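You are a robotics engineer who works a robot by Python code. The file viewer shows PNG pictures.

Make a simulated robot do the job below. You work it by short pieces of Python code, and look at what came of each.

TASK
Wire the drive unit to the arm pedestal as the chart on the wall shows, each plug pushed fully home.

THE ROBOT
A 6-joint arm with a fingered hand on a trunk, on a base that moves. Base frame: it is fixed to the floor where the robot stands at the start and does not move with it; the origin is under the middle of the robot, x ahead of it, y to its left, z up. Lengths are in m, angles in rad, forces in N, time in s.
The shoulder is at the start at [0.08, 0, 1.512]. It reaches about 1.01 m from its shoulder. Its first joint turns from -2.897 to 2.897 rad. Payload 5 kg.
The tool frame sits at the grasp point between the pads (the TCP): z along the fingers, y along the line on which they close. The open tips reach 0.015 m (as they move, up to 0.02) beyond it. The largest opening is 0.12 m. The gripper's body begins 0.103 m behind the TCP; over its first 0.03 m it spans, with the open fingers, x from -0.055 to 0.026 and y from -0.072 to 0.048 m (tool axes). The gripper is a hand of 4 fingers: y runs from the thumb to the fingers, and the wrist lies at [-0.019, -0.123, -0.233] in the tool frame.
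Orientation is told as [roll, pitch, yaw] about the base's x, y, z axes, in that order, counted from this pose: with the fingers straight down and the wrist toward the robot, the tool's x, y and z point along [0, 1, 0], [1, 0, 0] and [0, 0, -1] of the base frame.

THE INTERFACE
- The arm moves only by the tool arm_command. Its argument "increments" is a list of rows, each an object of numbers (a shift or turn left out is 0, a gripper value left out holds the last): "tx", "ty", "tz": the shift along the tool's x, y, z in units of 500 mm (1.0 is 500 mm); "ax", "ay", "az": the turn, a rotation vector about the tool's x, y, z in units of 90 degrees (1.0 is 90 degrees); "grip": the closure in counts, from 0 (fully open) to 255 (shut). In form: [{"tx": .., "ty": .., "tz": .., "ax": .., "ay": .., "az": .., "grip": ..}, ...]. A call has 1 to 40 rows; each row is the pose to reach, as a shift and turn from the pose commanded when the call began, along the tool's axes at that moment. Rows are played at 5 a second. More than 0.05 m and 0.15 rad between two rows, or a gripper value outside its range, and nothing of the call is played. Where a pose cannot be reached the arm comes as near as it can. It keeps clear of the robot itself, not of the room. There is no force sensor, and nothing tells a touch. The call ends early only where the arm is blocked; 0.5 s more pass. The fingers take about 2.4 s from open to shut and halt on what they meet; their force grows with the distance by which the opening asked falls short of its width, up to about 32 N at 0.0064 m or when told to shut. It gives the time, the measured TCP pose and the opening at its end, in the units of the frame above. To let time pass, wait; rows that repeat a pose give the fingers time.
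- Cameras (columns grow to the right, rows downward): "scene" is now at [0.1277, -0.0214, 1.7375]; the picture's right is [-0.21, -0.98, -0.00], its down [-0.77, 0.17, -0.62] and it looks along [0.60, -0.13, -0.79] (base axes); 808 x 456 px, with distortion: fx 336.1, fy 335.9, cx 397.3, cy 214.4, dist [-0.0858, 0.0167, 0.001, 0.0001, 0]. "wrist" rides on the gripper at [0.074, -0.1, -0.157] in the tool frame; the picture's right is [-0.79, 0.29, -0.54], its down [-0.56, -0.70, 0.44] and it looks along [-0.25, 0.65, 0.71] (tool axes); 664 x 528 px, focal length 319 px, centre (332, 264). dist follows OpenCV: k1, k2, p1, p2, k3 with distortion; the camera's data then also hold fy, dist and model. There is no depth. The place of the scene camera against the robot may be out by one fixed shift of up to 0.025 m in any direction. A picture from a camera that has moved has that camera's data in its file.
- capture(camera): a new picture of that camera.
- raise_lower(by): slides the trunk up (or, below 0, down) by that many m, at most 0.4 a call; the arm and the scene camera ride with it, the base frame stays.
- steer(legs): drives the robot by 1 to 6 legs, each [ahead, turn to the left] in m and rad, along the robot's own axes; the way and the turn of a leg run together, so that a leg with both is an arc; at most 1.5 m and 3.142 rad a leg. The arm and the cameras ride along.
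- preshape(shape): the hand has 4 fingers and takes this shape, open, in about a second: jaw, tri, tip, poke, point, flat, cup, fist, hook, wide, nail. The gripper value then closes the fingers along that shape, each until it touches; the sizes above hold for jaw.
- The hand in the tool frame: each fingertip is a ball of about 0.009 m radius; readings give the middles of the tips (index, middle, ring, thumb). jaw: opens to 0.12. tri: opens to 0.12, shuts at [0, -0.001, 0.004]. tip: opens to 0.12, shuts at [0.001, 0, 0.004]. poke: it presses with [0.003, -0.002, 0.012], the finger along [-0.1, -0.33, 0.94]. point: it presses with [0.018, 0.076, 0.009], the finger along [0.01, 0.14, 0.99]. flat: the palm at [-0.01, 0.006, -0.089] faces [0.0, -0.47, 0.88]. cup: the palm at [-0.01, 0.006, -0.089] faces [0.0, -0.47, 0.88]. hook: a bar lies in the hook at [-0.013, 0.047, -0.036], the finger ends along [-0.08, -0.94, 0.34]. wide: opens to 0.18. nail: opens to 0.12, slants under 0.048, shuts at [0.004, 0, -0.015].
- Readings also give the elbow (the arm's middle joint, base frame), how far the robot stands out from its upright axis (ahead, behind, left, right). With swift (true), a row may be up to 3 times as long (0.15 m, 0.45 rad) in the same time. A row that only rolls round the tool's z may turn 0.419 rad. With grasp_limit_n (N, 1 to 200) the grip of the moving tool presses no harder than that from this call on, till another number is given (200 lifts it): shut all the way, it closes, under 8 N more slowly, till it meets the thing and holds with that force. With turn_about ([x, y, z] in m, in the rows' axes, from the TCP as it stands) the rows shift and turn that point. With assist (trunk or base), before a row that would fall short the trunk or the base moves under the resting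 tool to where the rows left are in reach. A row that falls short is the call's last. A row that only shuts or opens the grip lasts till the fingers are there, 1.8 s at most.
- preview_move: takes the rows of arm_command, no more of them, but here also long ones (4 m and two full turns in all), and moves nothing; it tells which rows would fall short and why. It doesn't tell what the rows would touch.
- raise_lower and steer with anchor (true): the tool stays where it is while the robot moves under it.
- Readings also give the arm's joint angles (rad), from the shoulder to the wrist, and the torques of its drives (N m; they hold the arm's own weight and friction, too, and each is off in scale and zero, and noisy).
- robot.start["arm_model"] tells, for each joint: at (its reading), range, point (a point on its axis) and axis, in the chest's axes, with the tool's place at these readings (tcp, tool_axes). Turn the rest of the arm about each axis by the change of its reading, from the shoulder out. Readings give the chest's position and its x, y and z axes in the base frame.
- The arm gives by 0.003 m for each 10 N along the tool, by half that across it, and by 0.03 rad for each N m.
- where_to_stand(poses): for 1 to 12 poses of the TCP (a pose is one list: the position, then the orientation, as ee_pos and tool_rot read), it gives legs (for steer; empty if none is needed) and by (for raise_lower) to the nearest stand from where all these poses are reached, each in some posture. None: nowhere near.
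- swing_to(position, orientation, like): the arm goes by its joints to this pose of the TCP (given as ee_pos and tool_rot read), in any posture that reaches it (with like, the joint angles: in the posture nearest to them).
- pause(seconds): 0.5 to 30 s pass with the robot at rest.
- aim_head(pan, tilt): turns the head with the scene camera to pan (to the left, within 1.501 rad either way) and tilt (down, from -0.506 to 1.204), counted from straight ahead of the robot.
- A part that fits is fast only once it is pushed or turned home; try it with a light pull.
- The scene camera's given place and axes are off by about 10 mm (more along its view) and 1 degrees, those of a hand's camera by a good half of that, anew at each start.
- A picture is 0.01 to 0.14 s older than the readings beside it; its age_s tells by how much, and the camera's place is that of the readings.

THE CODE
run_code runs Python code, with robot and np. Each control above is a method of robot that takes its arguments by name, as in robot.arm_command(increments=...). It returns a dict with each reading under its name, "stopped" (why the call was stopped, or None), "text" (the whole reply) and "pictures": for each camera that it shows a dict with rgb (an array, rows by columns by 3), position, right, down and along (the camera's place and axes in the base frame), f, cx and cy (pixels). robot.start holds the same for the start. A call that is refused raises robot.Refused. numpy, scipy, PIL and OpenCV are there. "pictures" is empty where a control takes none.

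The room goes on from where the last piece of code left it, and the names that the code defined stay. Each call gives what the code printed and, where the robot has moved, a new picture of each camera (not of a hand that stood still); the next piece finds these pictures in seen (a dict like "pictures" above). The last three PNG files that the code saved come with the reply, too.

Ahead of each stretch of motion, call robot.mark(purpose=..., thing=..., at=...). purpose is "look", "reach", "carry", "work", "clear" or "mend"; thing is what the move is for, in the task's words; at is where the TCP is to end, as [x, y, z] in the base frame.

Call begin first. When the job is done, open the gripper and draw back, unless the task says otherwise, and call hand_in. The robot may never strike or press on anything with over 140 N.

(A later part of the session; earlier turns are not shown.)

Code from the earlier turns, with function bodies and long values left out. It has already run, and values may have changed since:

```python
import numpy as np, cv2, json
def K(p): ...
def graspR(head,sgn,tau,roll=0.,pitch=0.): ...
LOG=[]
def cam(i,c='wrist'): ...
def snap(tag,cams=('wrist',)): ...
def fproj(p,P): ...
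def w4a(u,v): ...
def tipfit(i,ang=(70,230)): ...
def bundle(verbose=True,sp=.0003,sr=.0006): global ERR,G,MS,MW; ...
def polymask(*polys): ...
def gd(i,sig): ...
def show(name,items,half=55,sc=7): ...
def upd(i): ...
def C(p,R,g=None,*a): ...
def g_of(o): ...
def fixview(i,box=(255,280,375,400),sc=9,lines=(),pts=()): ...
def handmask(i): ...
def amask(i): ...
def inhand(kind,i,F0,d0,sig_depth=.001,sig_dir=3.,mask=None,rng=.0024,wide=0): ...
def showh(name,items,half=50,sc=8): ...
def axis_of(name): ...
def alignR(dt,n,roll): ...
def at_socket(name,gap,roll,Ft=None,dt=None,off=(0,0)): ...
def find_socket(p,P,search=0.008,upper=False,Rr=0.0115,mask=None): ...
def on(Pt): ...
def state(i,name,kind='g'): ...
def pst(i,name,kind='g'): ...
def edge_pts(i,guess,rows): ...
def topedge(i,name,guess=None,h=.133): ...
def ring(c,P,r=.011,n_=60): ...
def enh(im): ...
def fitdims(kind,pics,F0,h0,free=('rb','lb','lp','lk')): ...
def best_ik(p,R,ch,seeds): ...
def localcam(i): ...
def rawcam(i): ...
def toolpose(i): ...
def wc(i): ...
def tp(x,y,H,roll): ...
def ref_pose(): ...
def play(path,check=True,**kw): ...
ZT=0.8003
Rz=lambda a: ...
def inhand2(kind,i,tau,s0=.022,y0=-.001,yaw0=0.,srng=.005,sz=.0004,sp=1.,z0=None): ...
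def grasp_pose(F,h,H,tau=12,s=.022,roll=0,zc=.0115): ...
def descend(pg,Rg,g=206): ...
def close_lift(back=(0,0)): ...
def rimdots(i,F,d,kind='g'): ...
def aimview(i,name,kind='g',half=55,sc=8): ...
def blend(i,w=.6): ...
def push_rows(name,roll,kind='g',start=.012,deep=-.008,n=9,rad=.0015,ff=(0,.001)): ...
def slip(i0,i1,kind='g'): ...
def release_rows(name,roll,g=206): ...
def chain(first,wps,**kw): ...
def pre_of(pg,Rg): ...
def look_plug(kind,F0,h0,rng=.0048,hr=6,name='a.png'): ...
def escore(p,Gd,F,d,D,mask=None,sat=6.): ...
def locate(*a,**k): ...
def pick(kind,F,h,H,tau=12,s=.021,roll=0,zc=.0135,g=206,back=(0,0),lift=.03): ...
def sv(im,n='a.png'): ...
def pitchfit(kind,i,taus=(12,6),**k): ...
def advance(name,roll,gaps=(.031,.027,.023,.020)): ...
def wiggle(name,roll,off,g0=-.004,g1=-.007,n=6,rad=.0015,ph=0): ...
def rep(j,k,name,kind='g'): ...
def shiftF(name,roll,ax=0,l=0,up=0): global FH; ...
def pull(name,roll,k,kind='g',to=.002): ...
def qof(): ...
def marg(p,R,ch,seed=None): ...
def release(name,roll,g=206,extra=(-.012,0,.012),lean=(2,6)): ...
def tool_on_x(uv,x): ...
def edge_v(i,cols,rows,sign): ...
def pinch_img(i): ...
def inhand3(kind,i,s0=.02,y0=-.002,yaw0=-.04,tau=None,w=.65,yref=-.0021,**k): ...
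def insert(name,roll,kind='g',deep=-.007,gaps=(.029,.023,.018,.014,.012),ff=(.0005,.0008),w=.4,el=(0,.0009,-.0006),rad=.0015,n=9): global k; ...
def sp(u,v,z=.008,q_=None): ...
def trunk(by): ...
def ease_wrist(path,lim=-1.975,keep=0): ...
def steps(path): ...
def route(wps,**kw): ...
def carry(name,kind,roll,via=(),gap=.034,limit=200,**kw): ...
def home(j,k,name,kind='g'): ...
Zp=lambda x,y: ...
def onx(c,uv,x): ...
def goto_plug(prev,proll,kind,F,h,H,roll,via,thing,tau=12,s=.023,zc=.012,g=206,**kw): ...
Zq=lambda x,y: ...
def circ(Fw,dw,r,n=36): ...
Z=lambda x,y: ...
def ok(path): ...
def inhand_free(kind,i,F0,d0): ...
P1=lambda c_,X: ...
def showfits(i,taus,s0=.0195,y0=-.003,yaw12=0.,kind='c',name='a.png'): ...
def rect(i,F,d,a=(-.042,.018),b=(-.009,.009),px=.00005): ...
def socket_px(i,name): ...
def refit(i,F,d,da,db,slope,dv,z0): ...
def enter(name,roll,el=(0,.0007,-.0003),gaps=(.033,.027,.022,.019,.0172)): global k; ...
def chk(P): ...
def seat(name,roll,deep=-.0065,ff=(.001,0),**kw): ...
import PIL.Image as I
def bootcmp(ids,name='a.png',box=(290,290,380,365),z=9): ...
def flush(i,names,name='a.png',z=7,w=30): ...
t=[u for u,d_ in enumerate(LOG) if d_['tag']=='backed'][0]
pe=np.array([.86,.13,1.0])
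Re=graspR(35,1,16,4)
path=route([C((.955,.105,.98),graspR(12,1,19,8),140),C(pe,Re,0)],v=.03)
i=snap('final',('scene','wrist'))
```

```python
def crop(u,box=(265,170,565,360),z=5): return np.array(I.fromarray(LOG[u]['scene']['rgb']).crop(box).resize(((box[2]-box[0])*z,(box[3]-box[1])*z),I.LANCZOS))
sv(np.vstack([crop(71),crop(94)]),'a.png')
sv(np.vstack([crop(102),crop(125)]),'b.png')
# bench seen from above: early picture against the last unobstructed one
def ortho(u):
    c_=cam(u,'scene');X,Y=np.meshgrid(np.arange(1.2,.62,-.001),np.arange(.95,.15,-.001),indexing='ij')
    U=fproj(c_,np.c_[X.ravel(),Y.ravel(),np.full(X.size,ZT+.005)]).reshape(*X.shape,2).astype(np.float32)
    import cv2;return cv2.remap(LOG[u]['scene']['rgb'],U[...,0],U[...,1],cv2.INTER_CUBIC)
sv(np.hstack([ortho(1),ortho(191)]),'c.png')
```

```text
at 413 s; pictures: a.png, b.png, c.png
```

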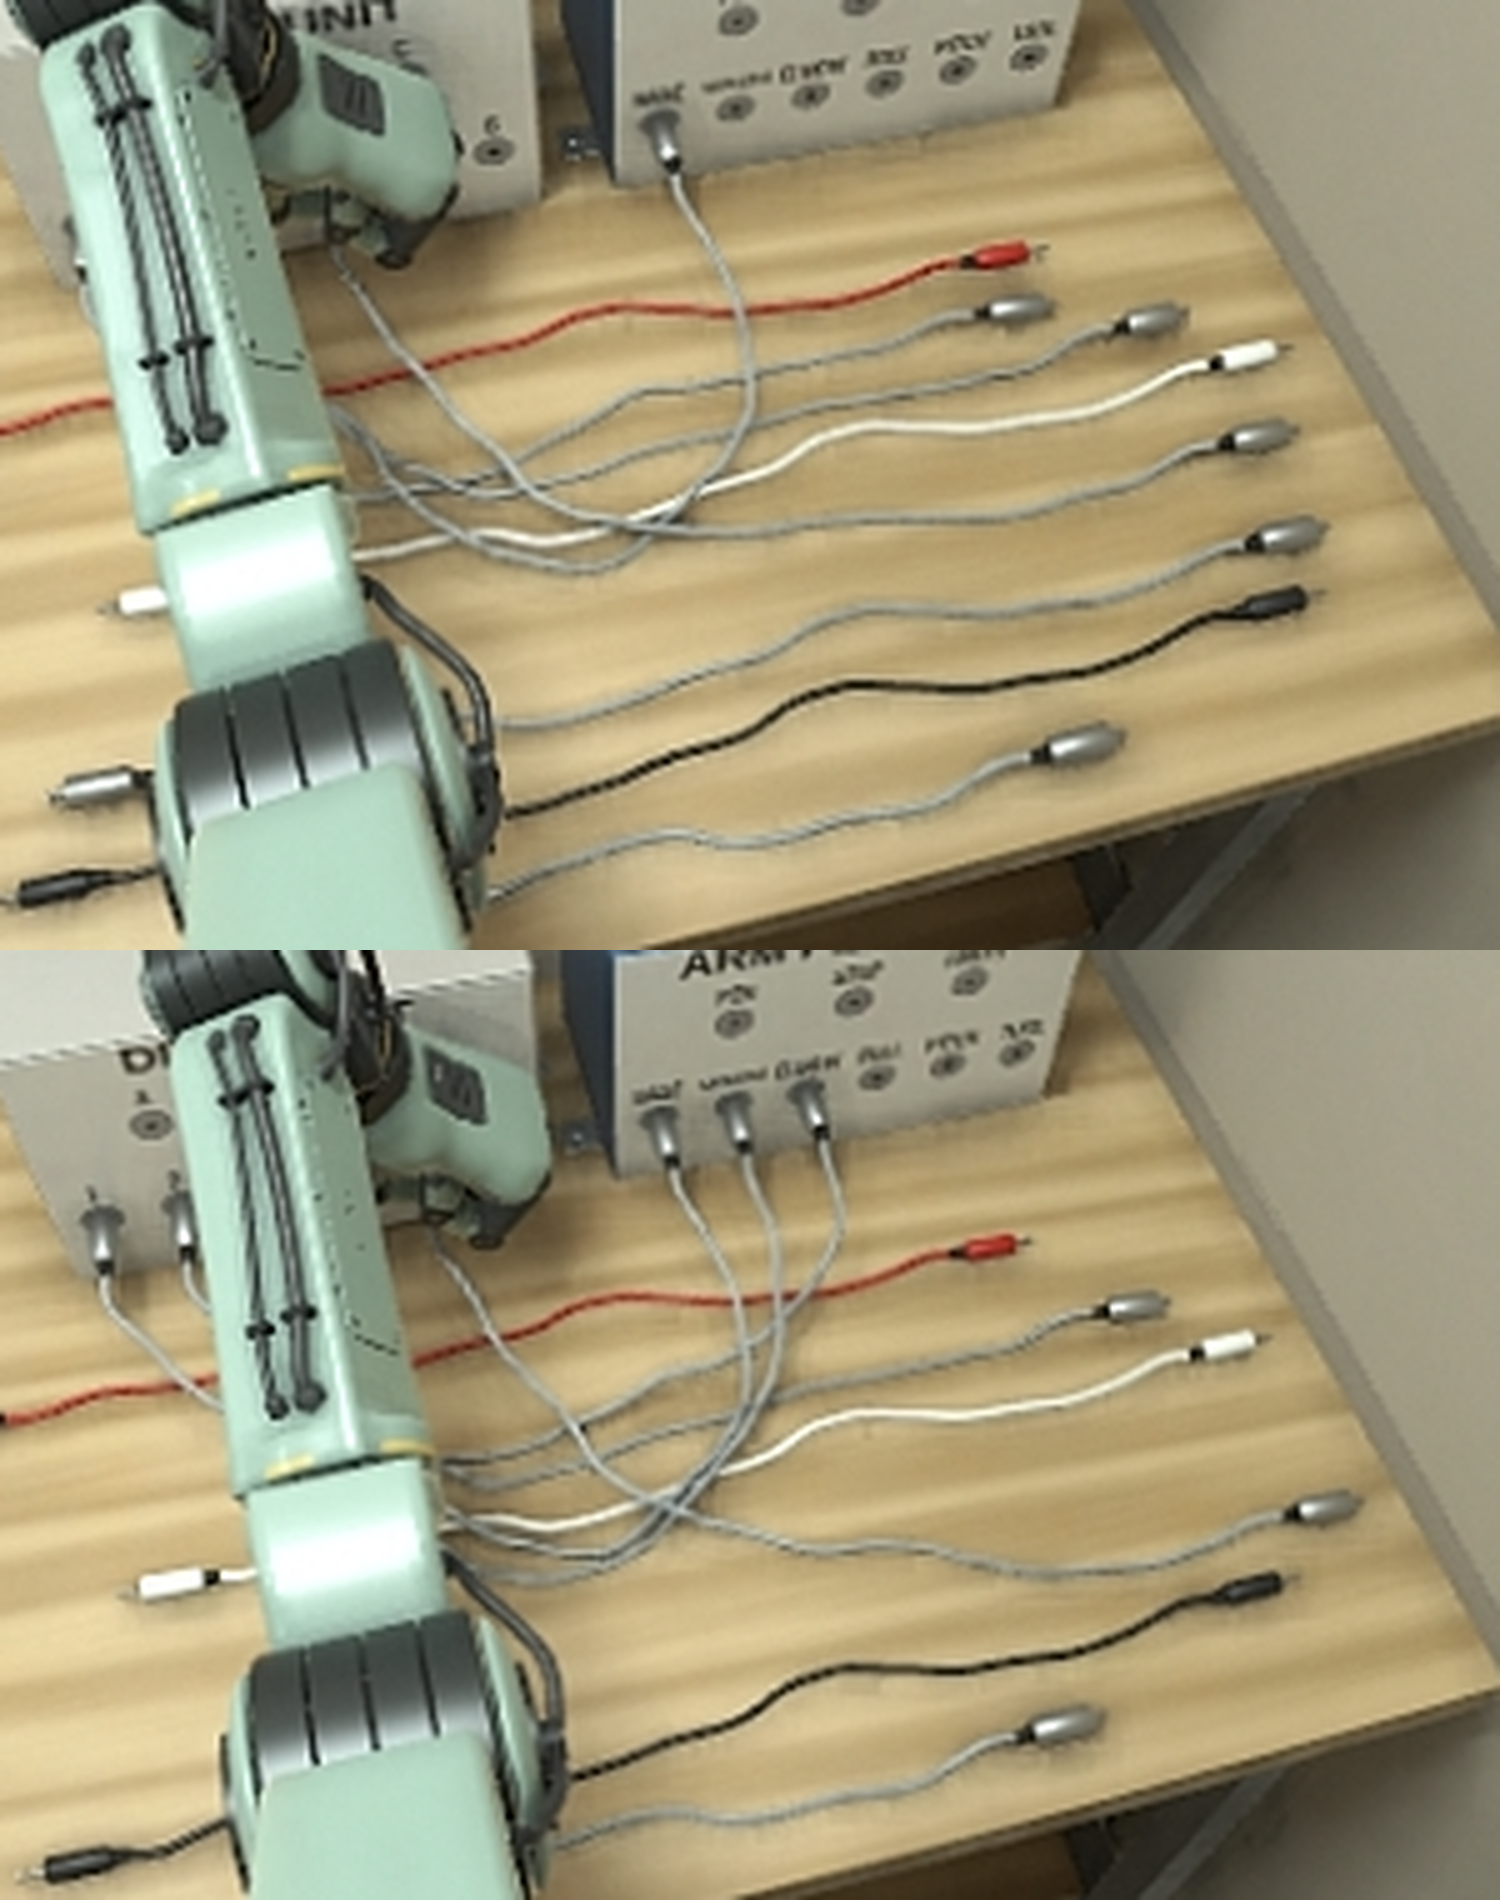

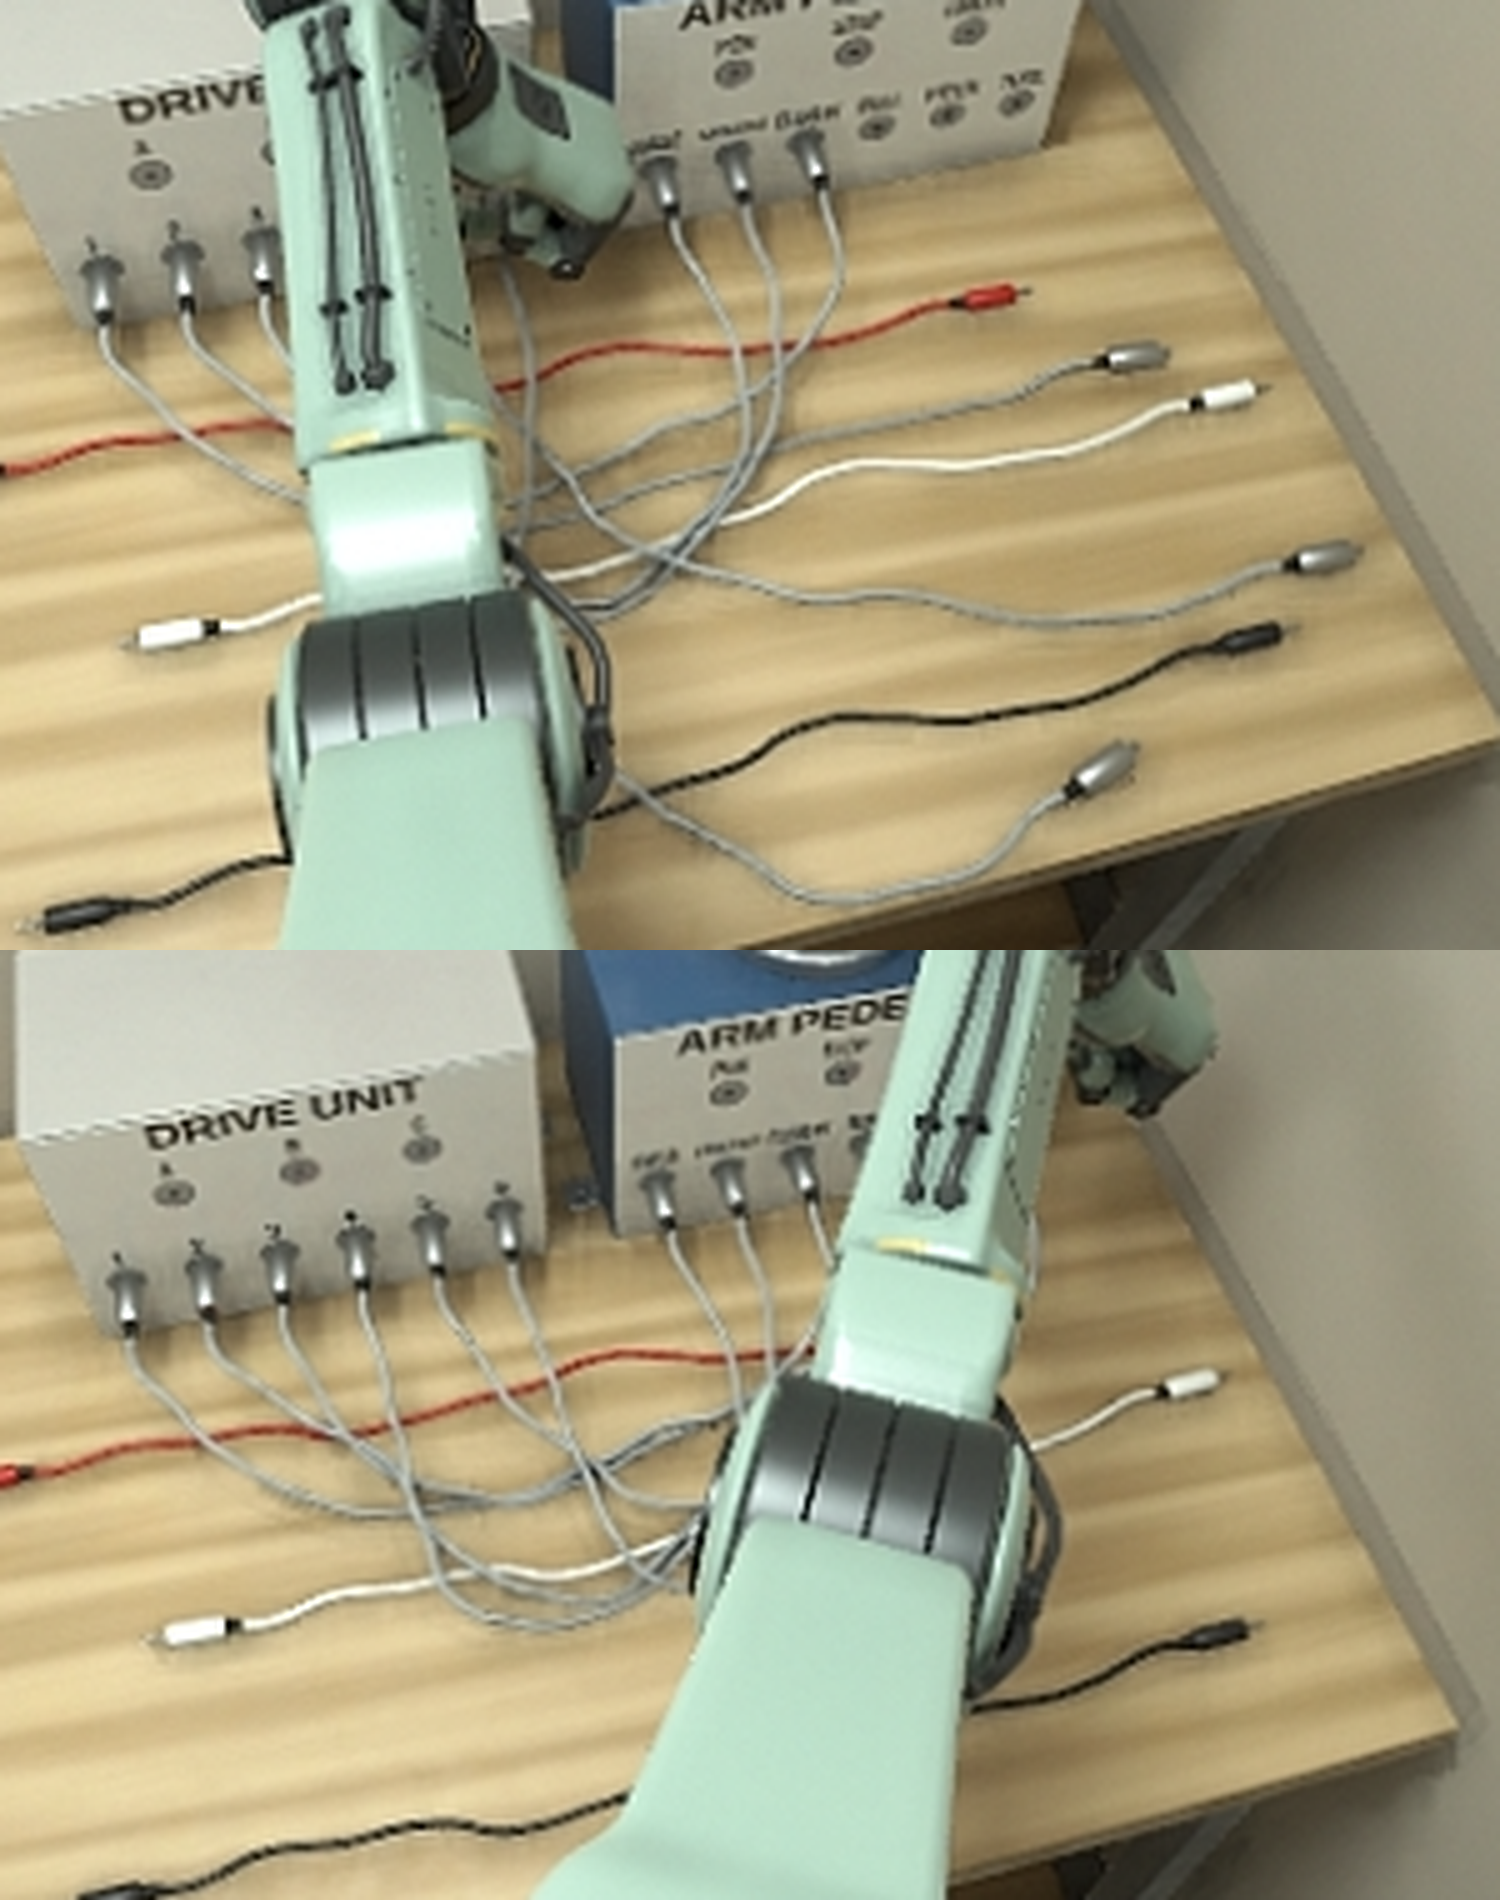

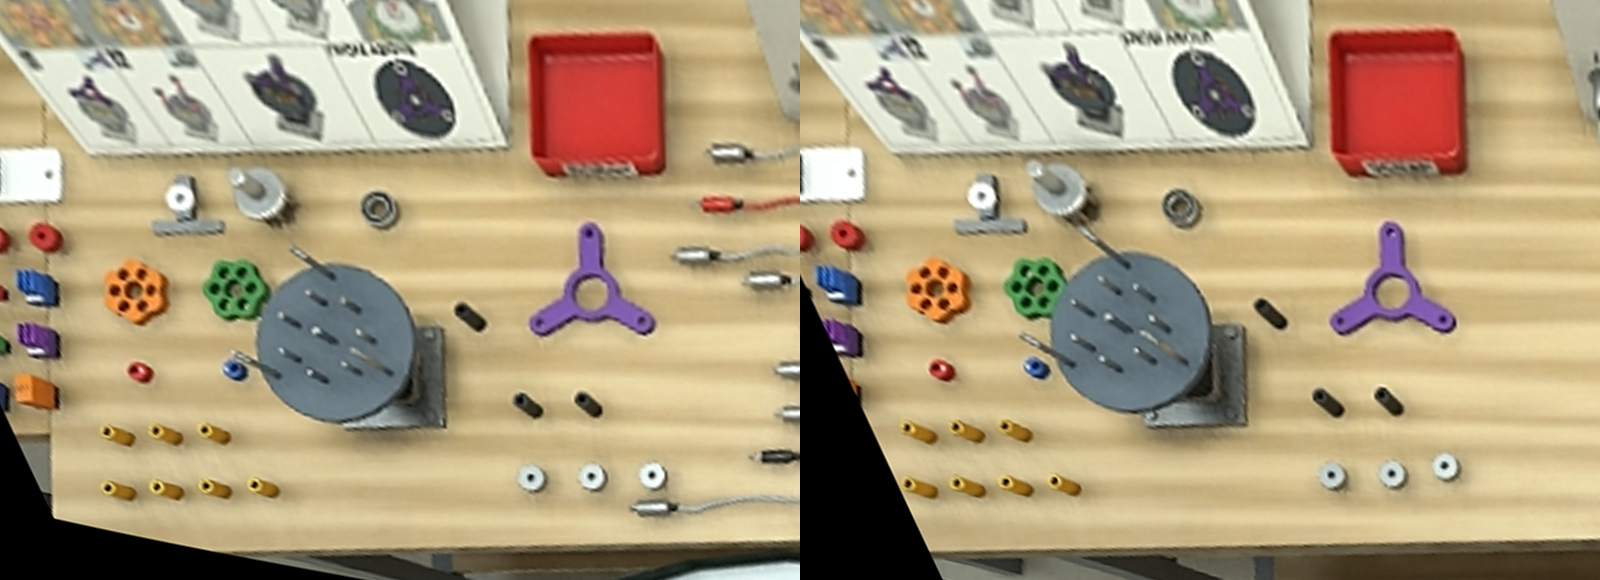

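```python
import cv2
def ortho2(u,c='scene',cx=.725,cy=.31,w=.06,px=.0003,z=.010):
    c_=cam(u,'scene') if c=='scene' else wc(u)
    X,Y=np.meshgrid(np.arange(cx+w,cx-w,-px)[:400],np.arange(cy+w,cy-w,-px)[:400],indexing='ij')
    U=fproj(c_,np.c_[X.ravel(),Y.ravel(),np.full(X.size,ZT+z)]).reshape(*X.shape,2).astype(np.float32)
    im=cv2.remap(LOG[u][c]['rgb'],U[...,0],U[...,1],cv2.INTER_CUBIC);cv2.putText(im,str(u),(5,25),0,.8,(255,0,255),2);return im
sv(np.vstack([np.hstack([ortho2(u) for u in (1,71,94,102)]),np.hstack([ortho2(u) for u in (125,155,191,201)])]),'a.png')
sv(np.hstack([LOG[u]['wrist']['rgb'] for u in (95,96,97)]),'b.png')
sv(np.vstack([np.hstack([ortho2(u,'wrist',cx=.727,cy=.30,w=.04,px=.0002) for u in us]) for us in ((87,88,89,95),(96,97,192,194))]),'c.png')
```

```text
at 413 s; pictures: a.png, b.png, c.png
```

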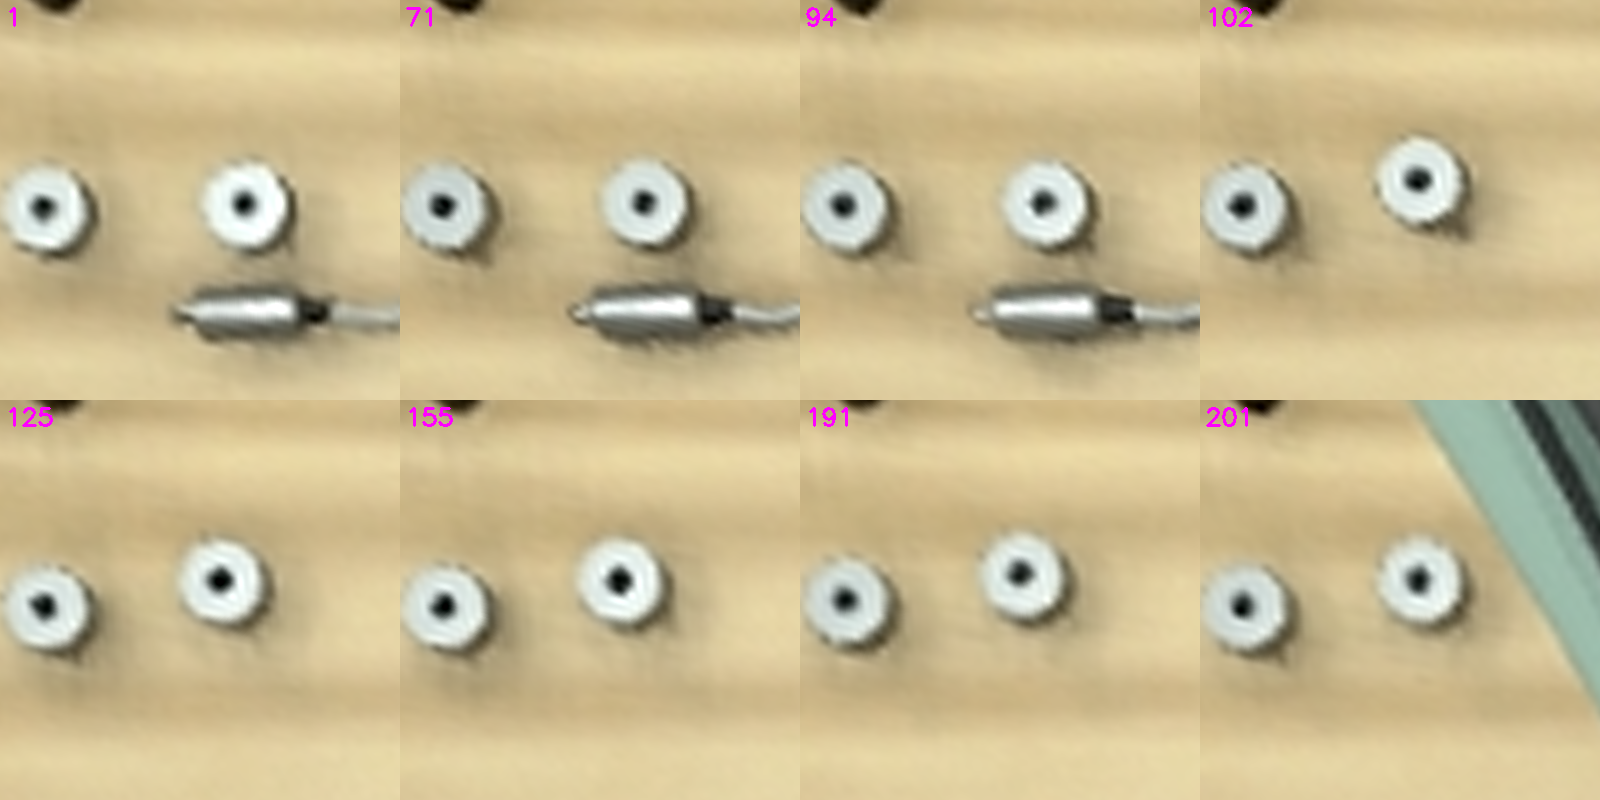

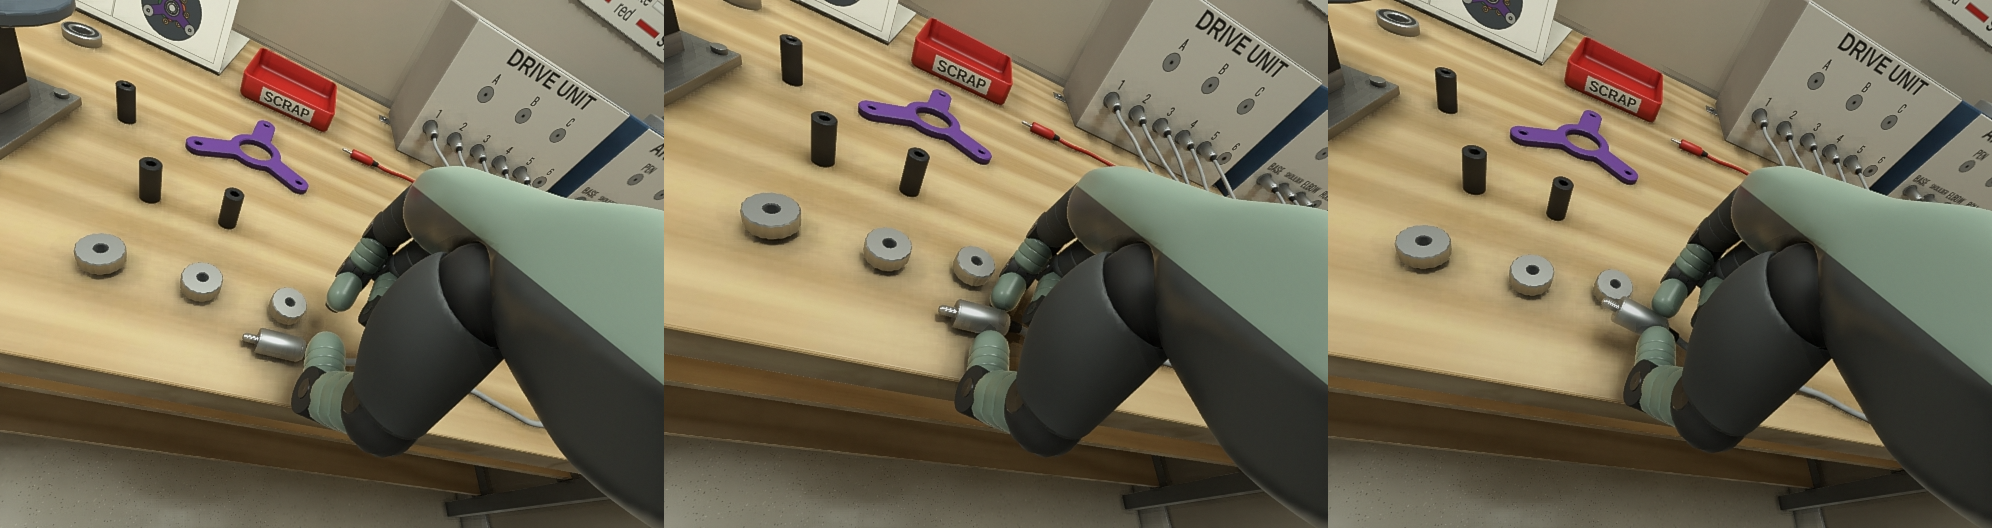

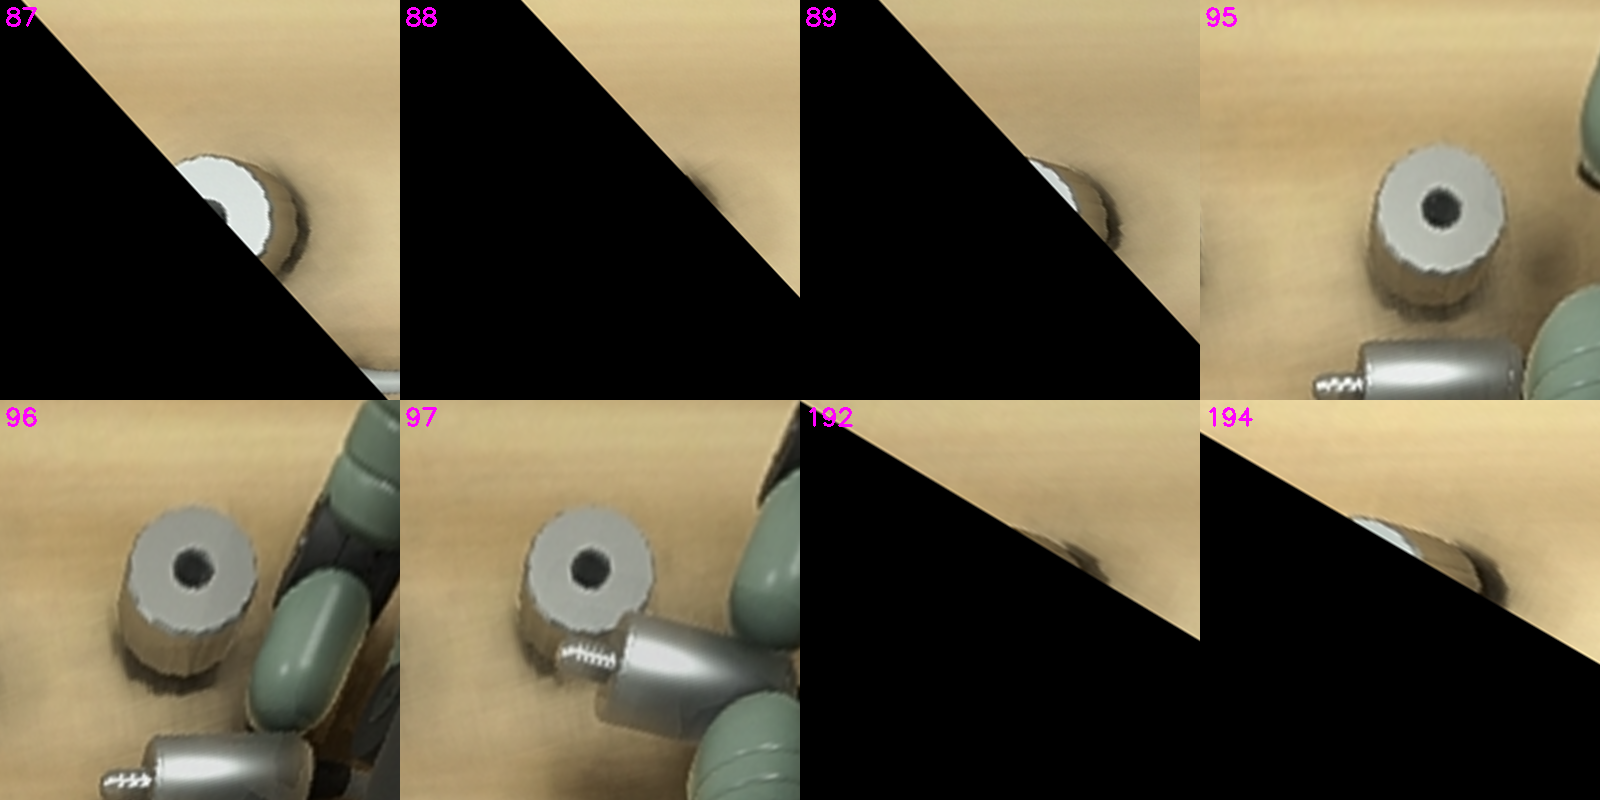

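Request:
hand_in()

```text
Handed in.
```

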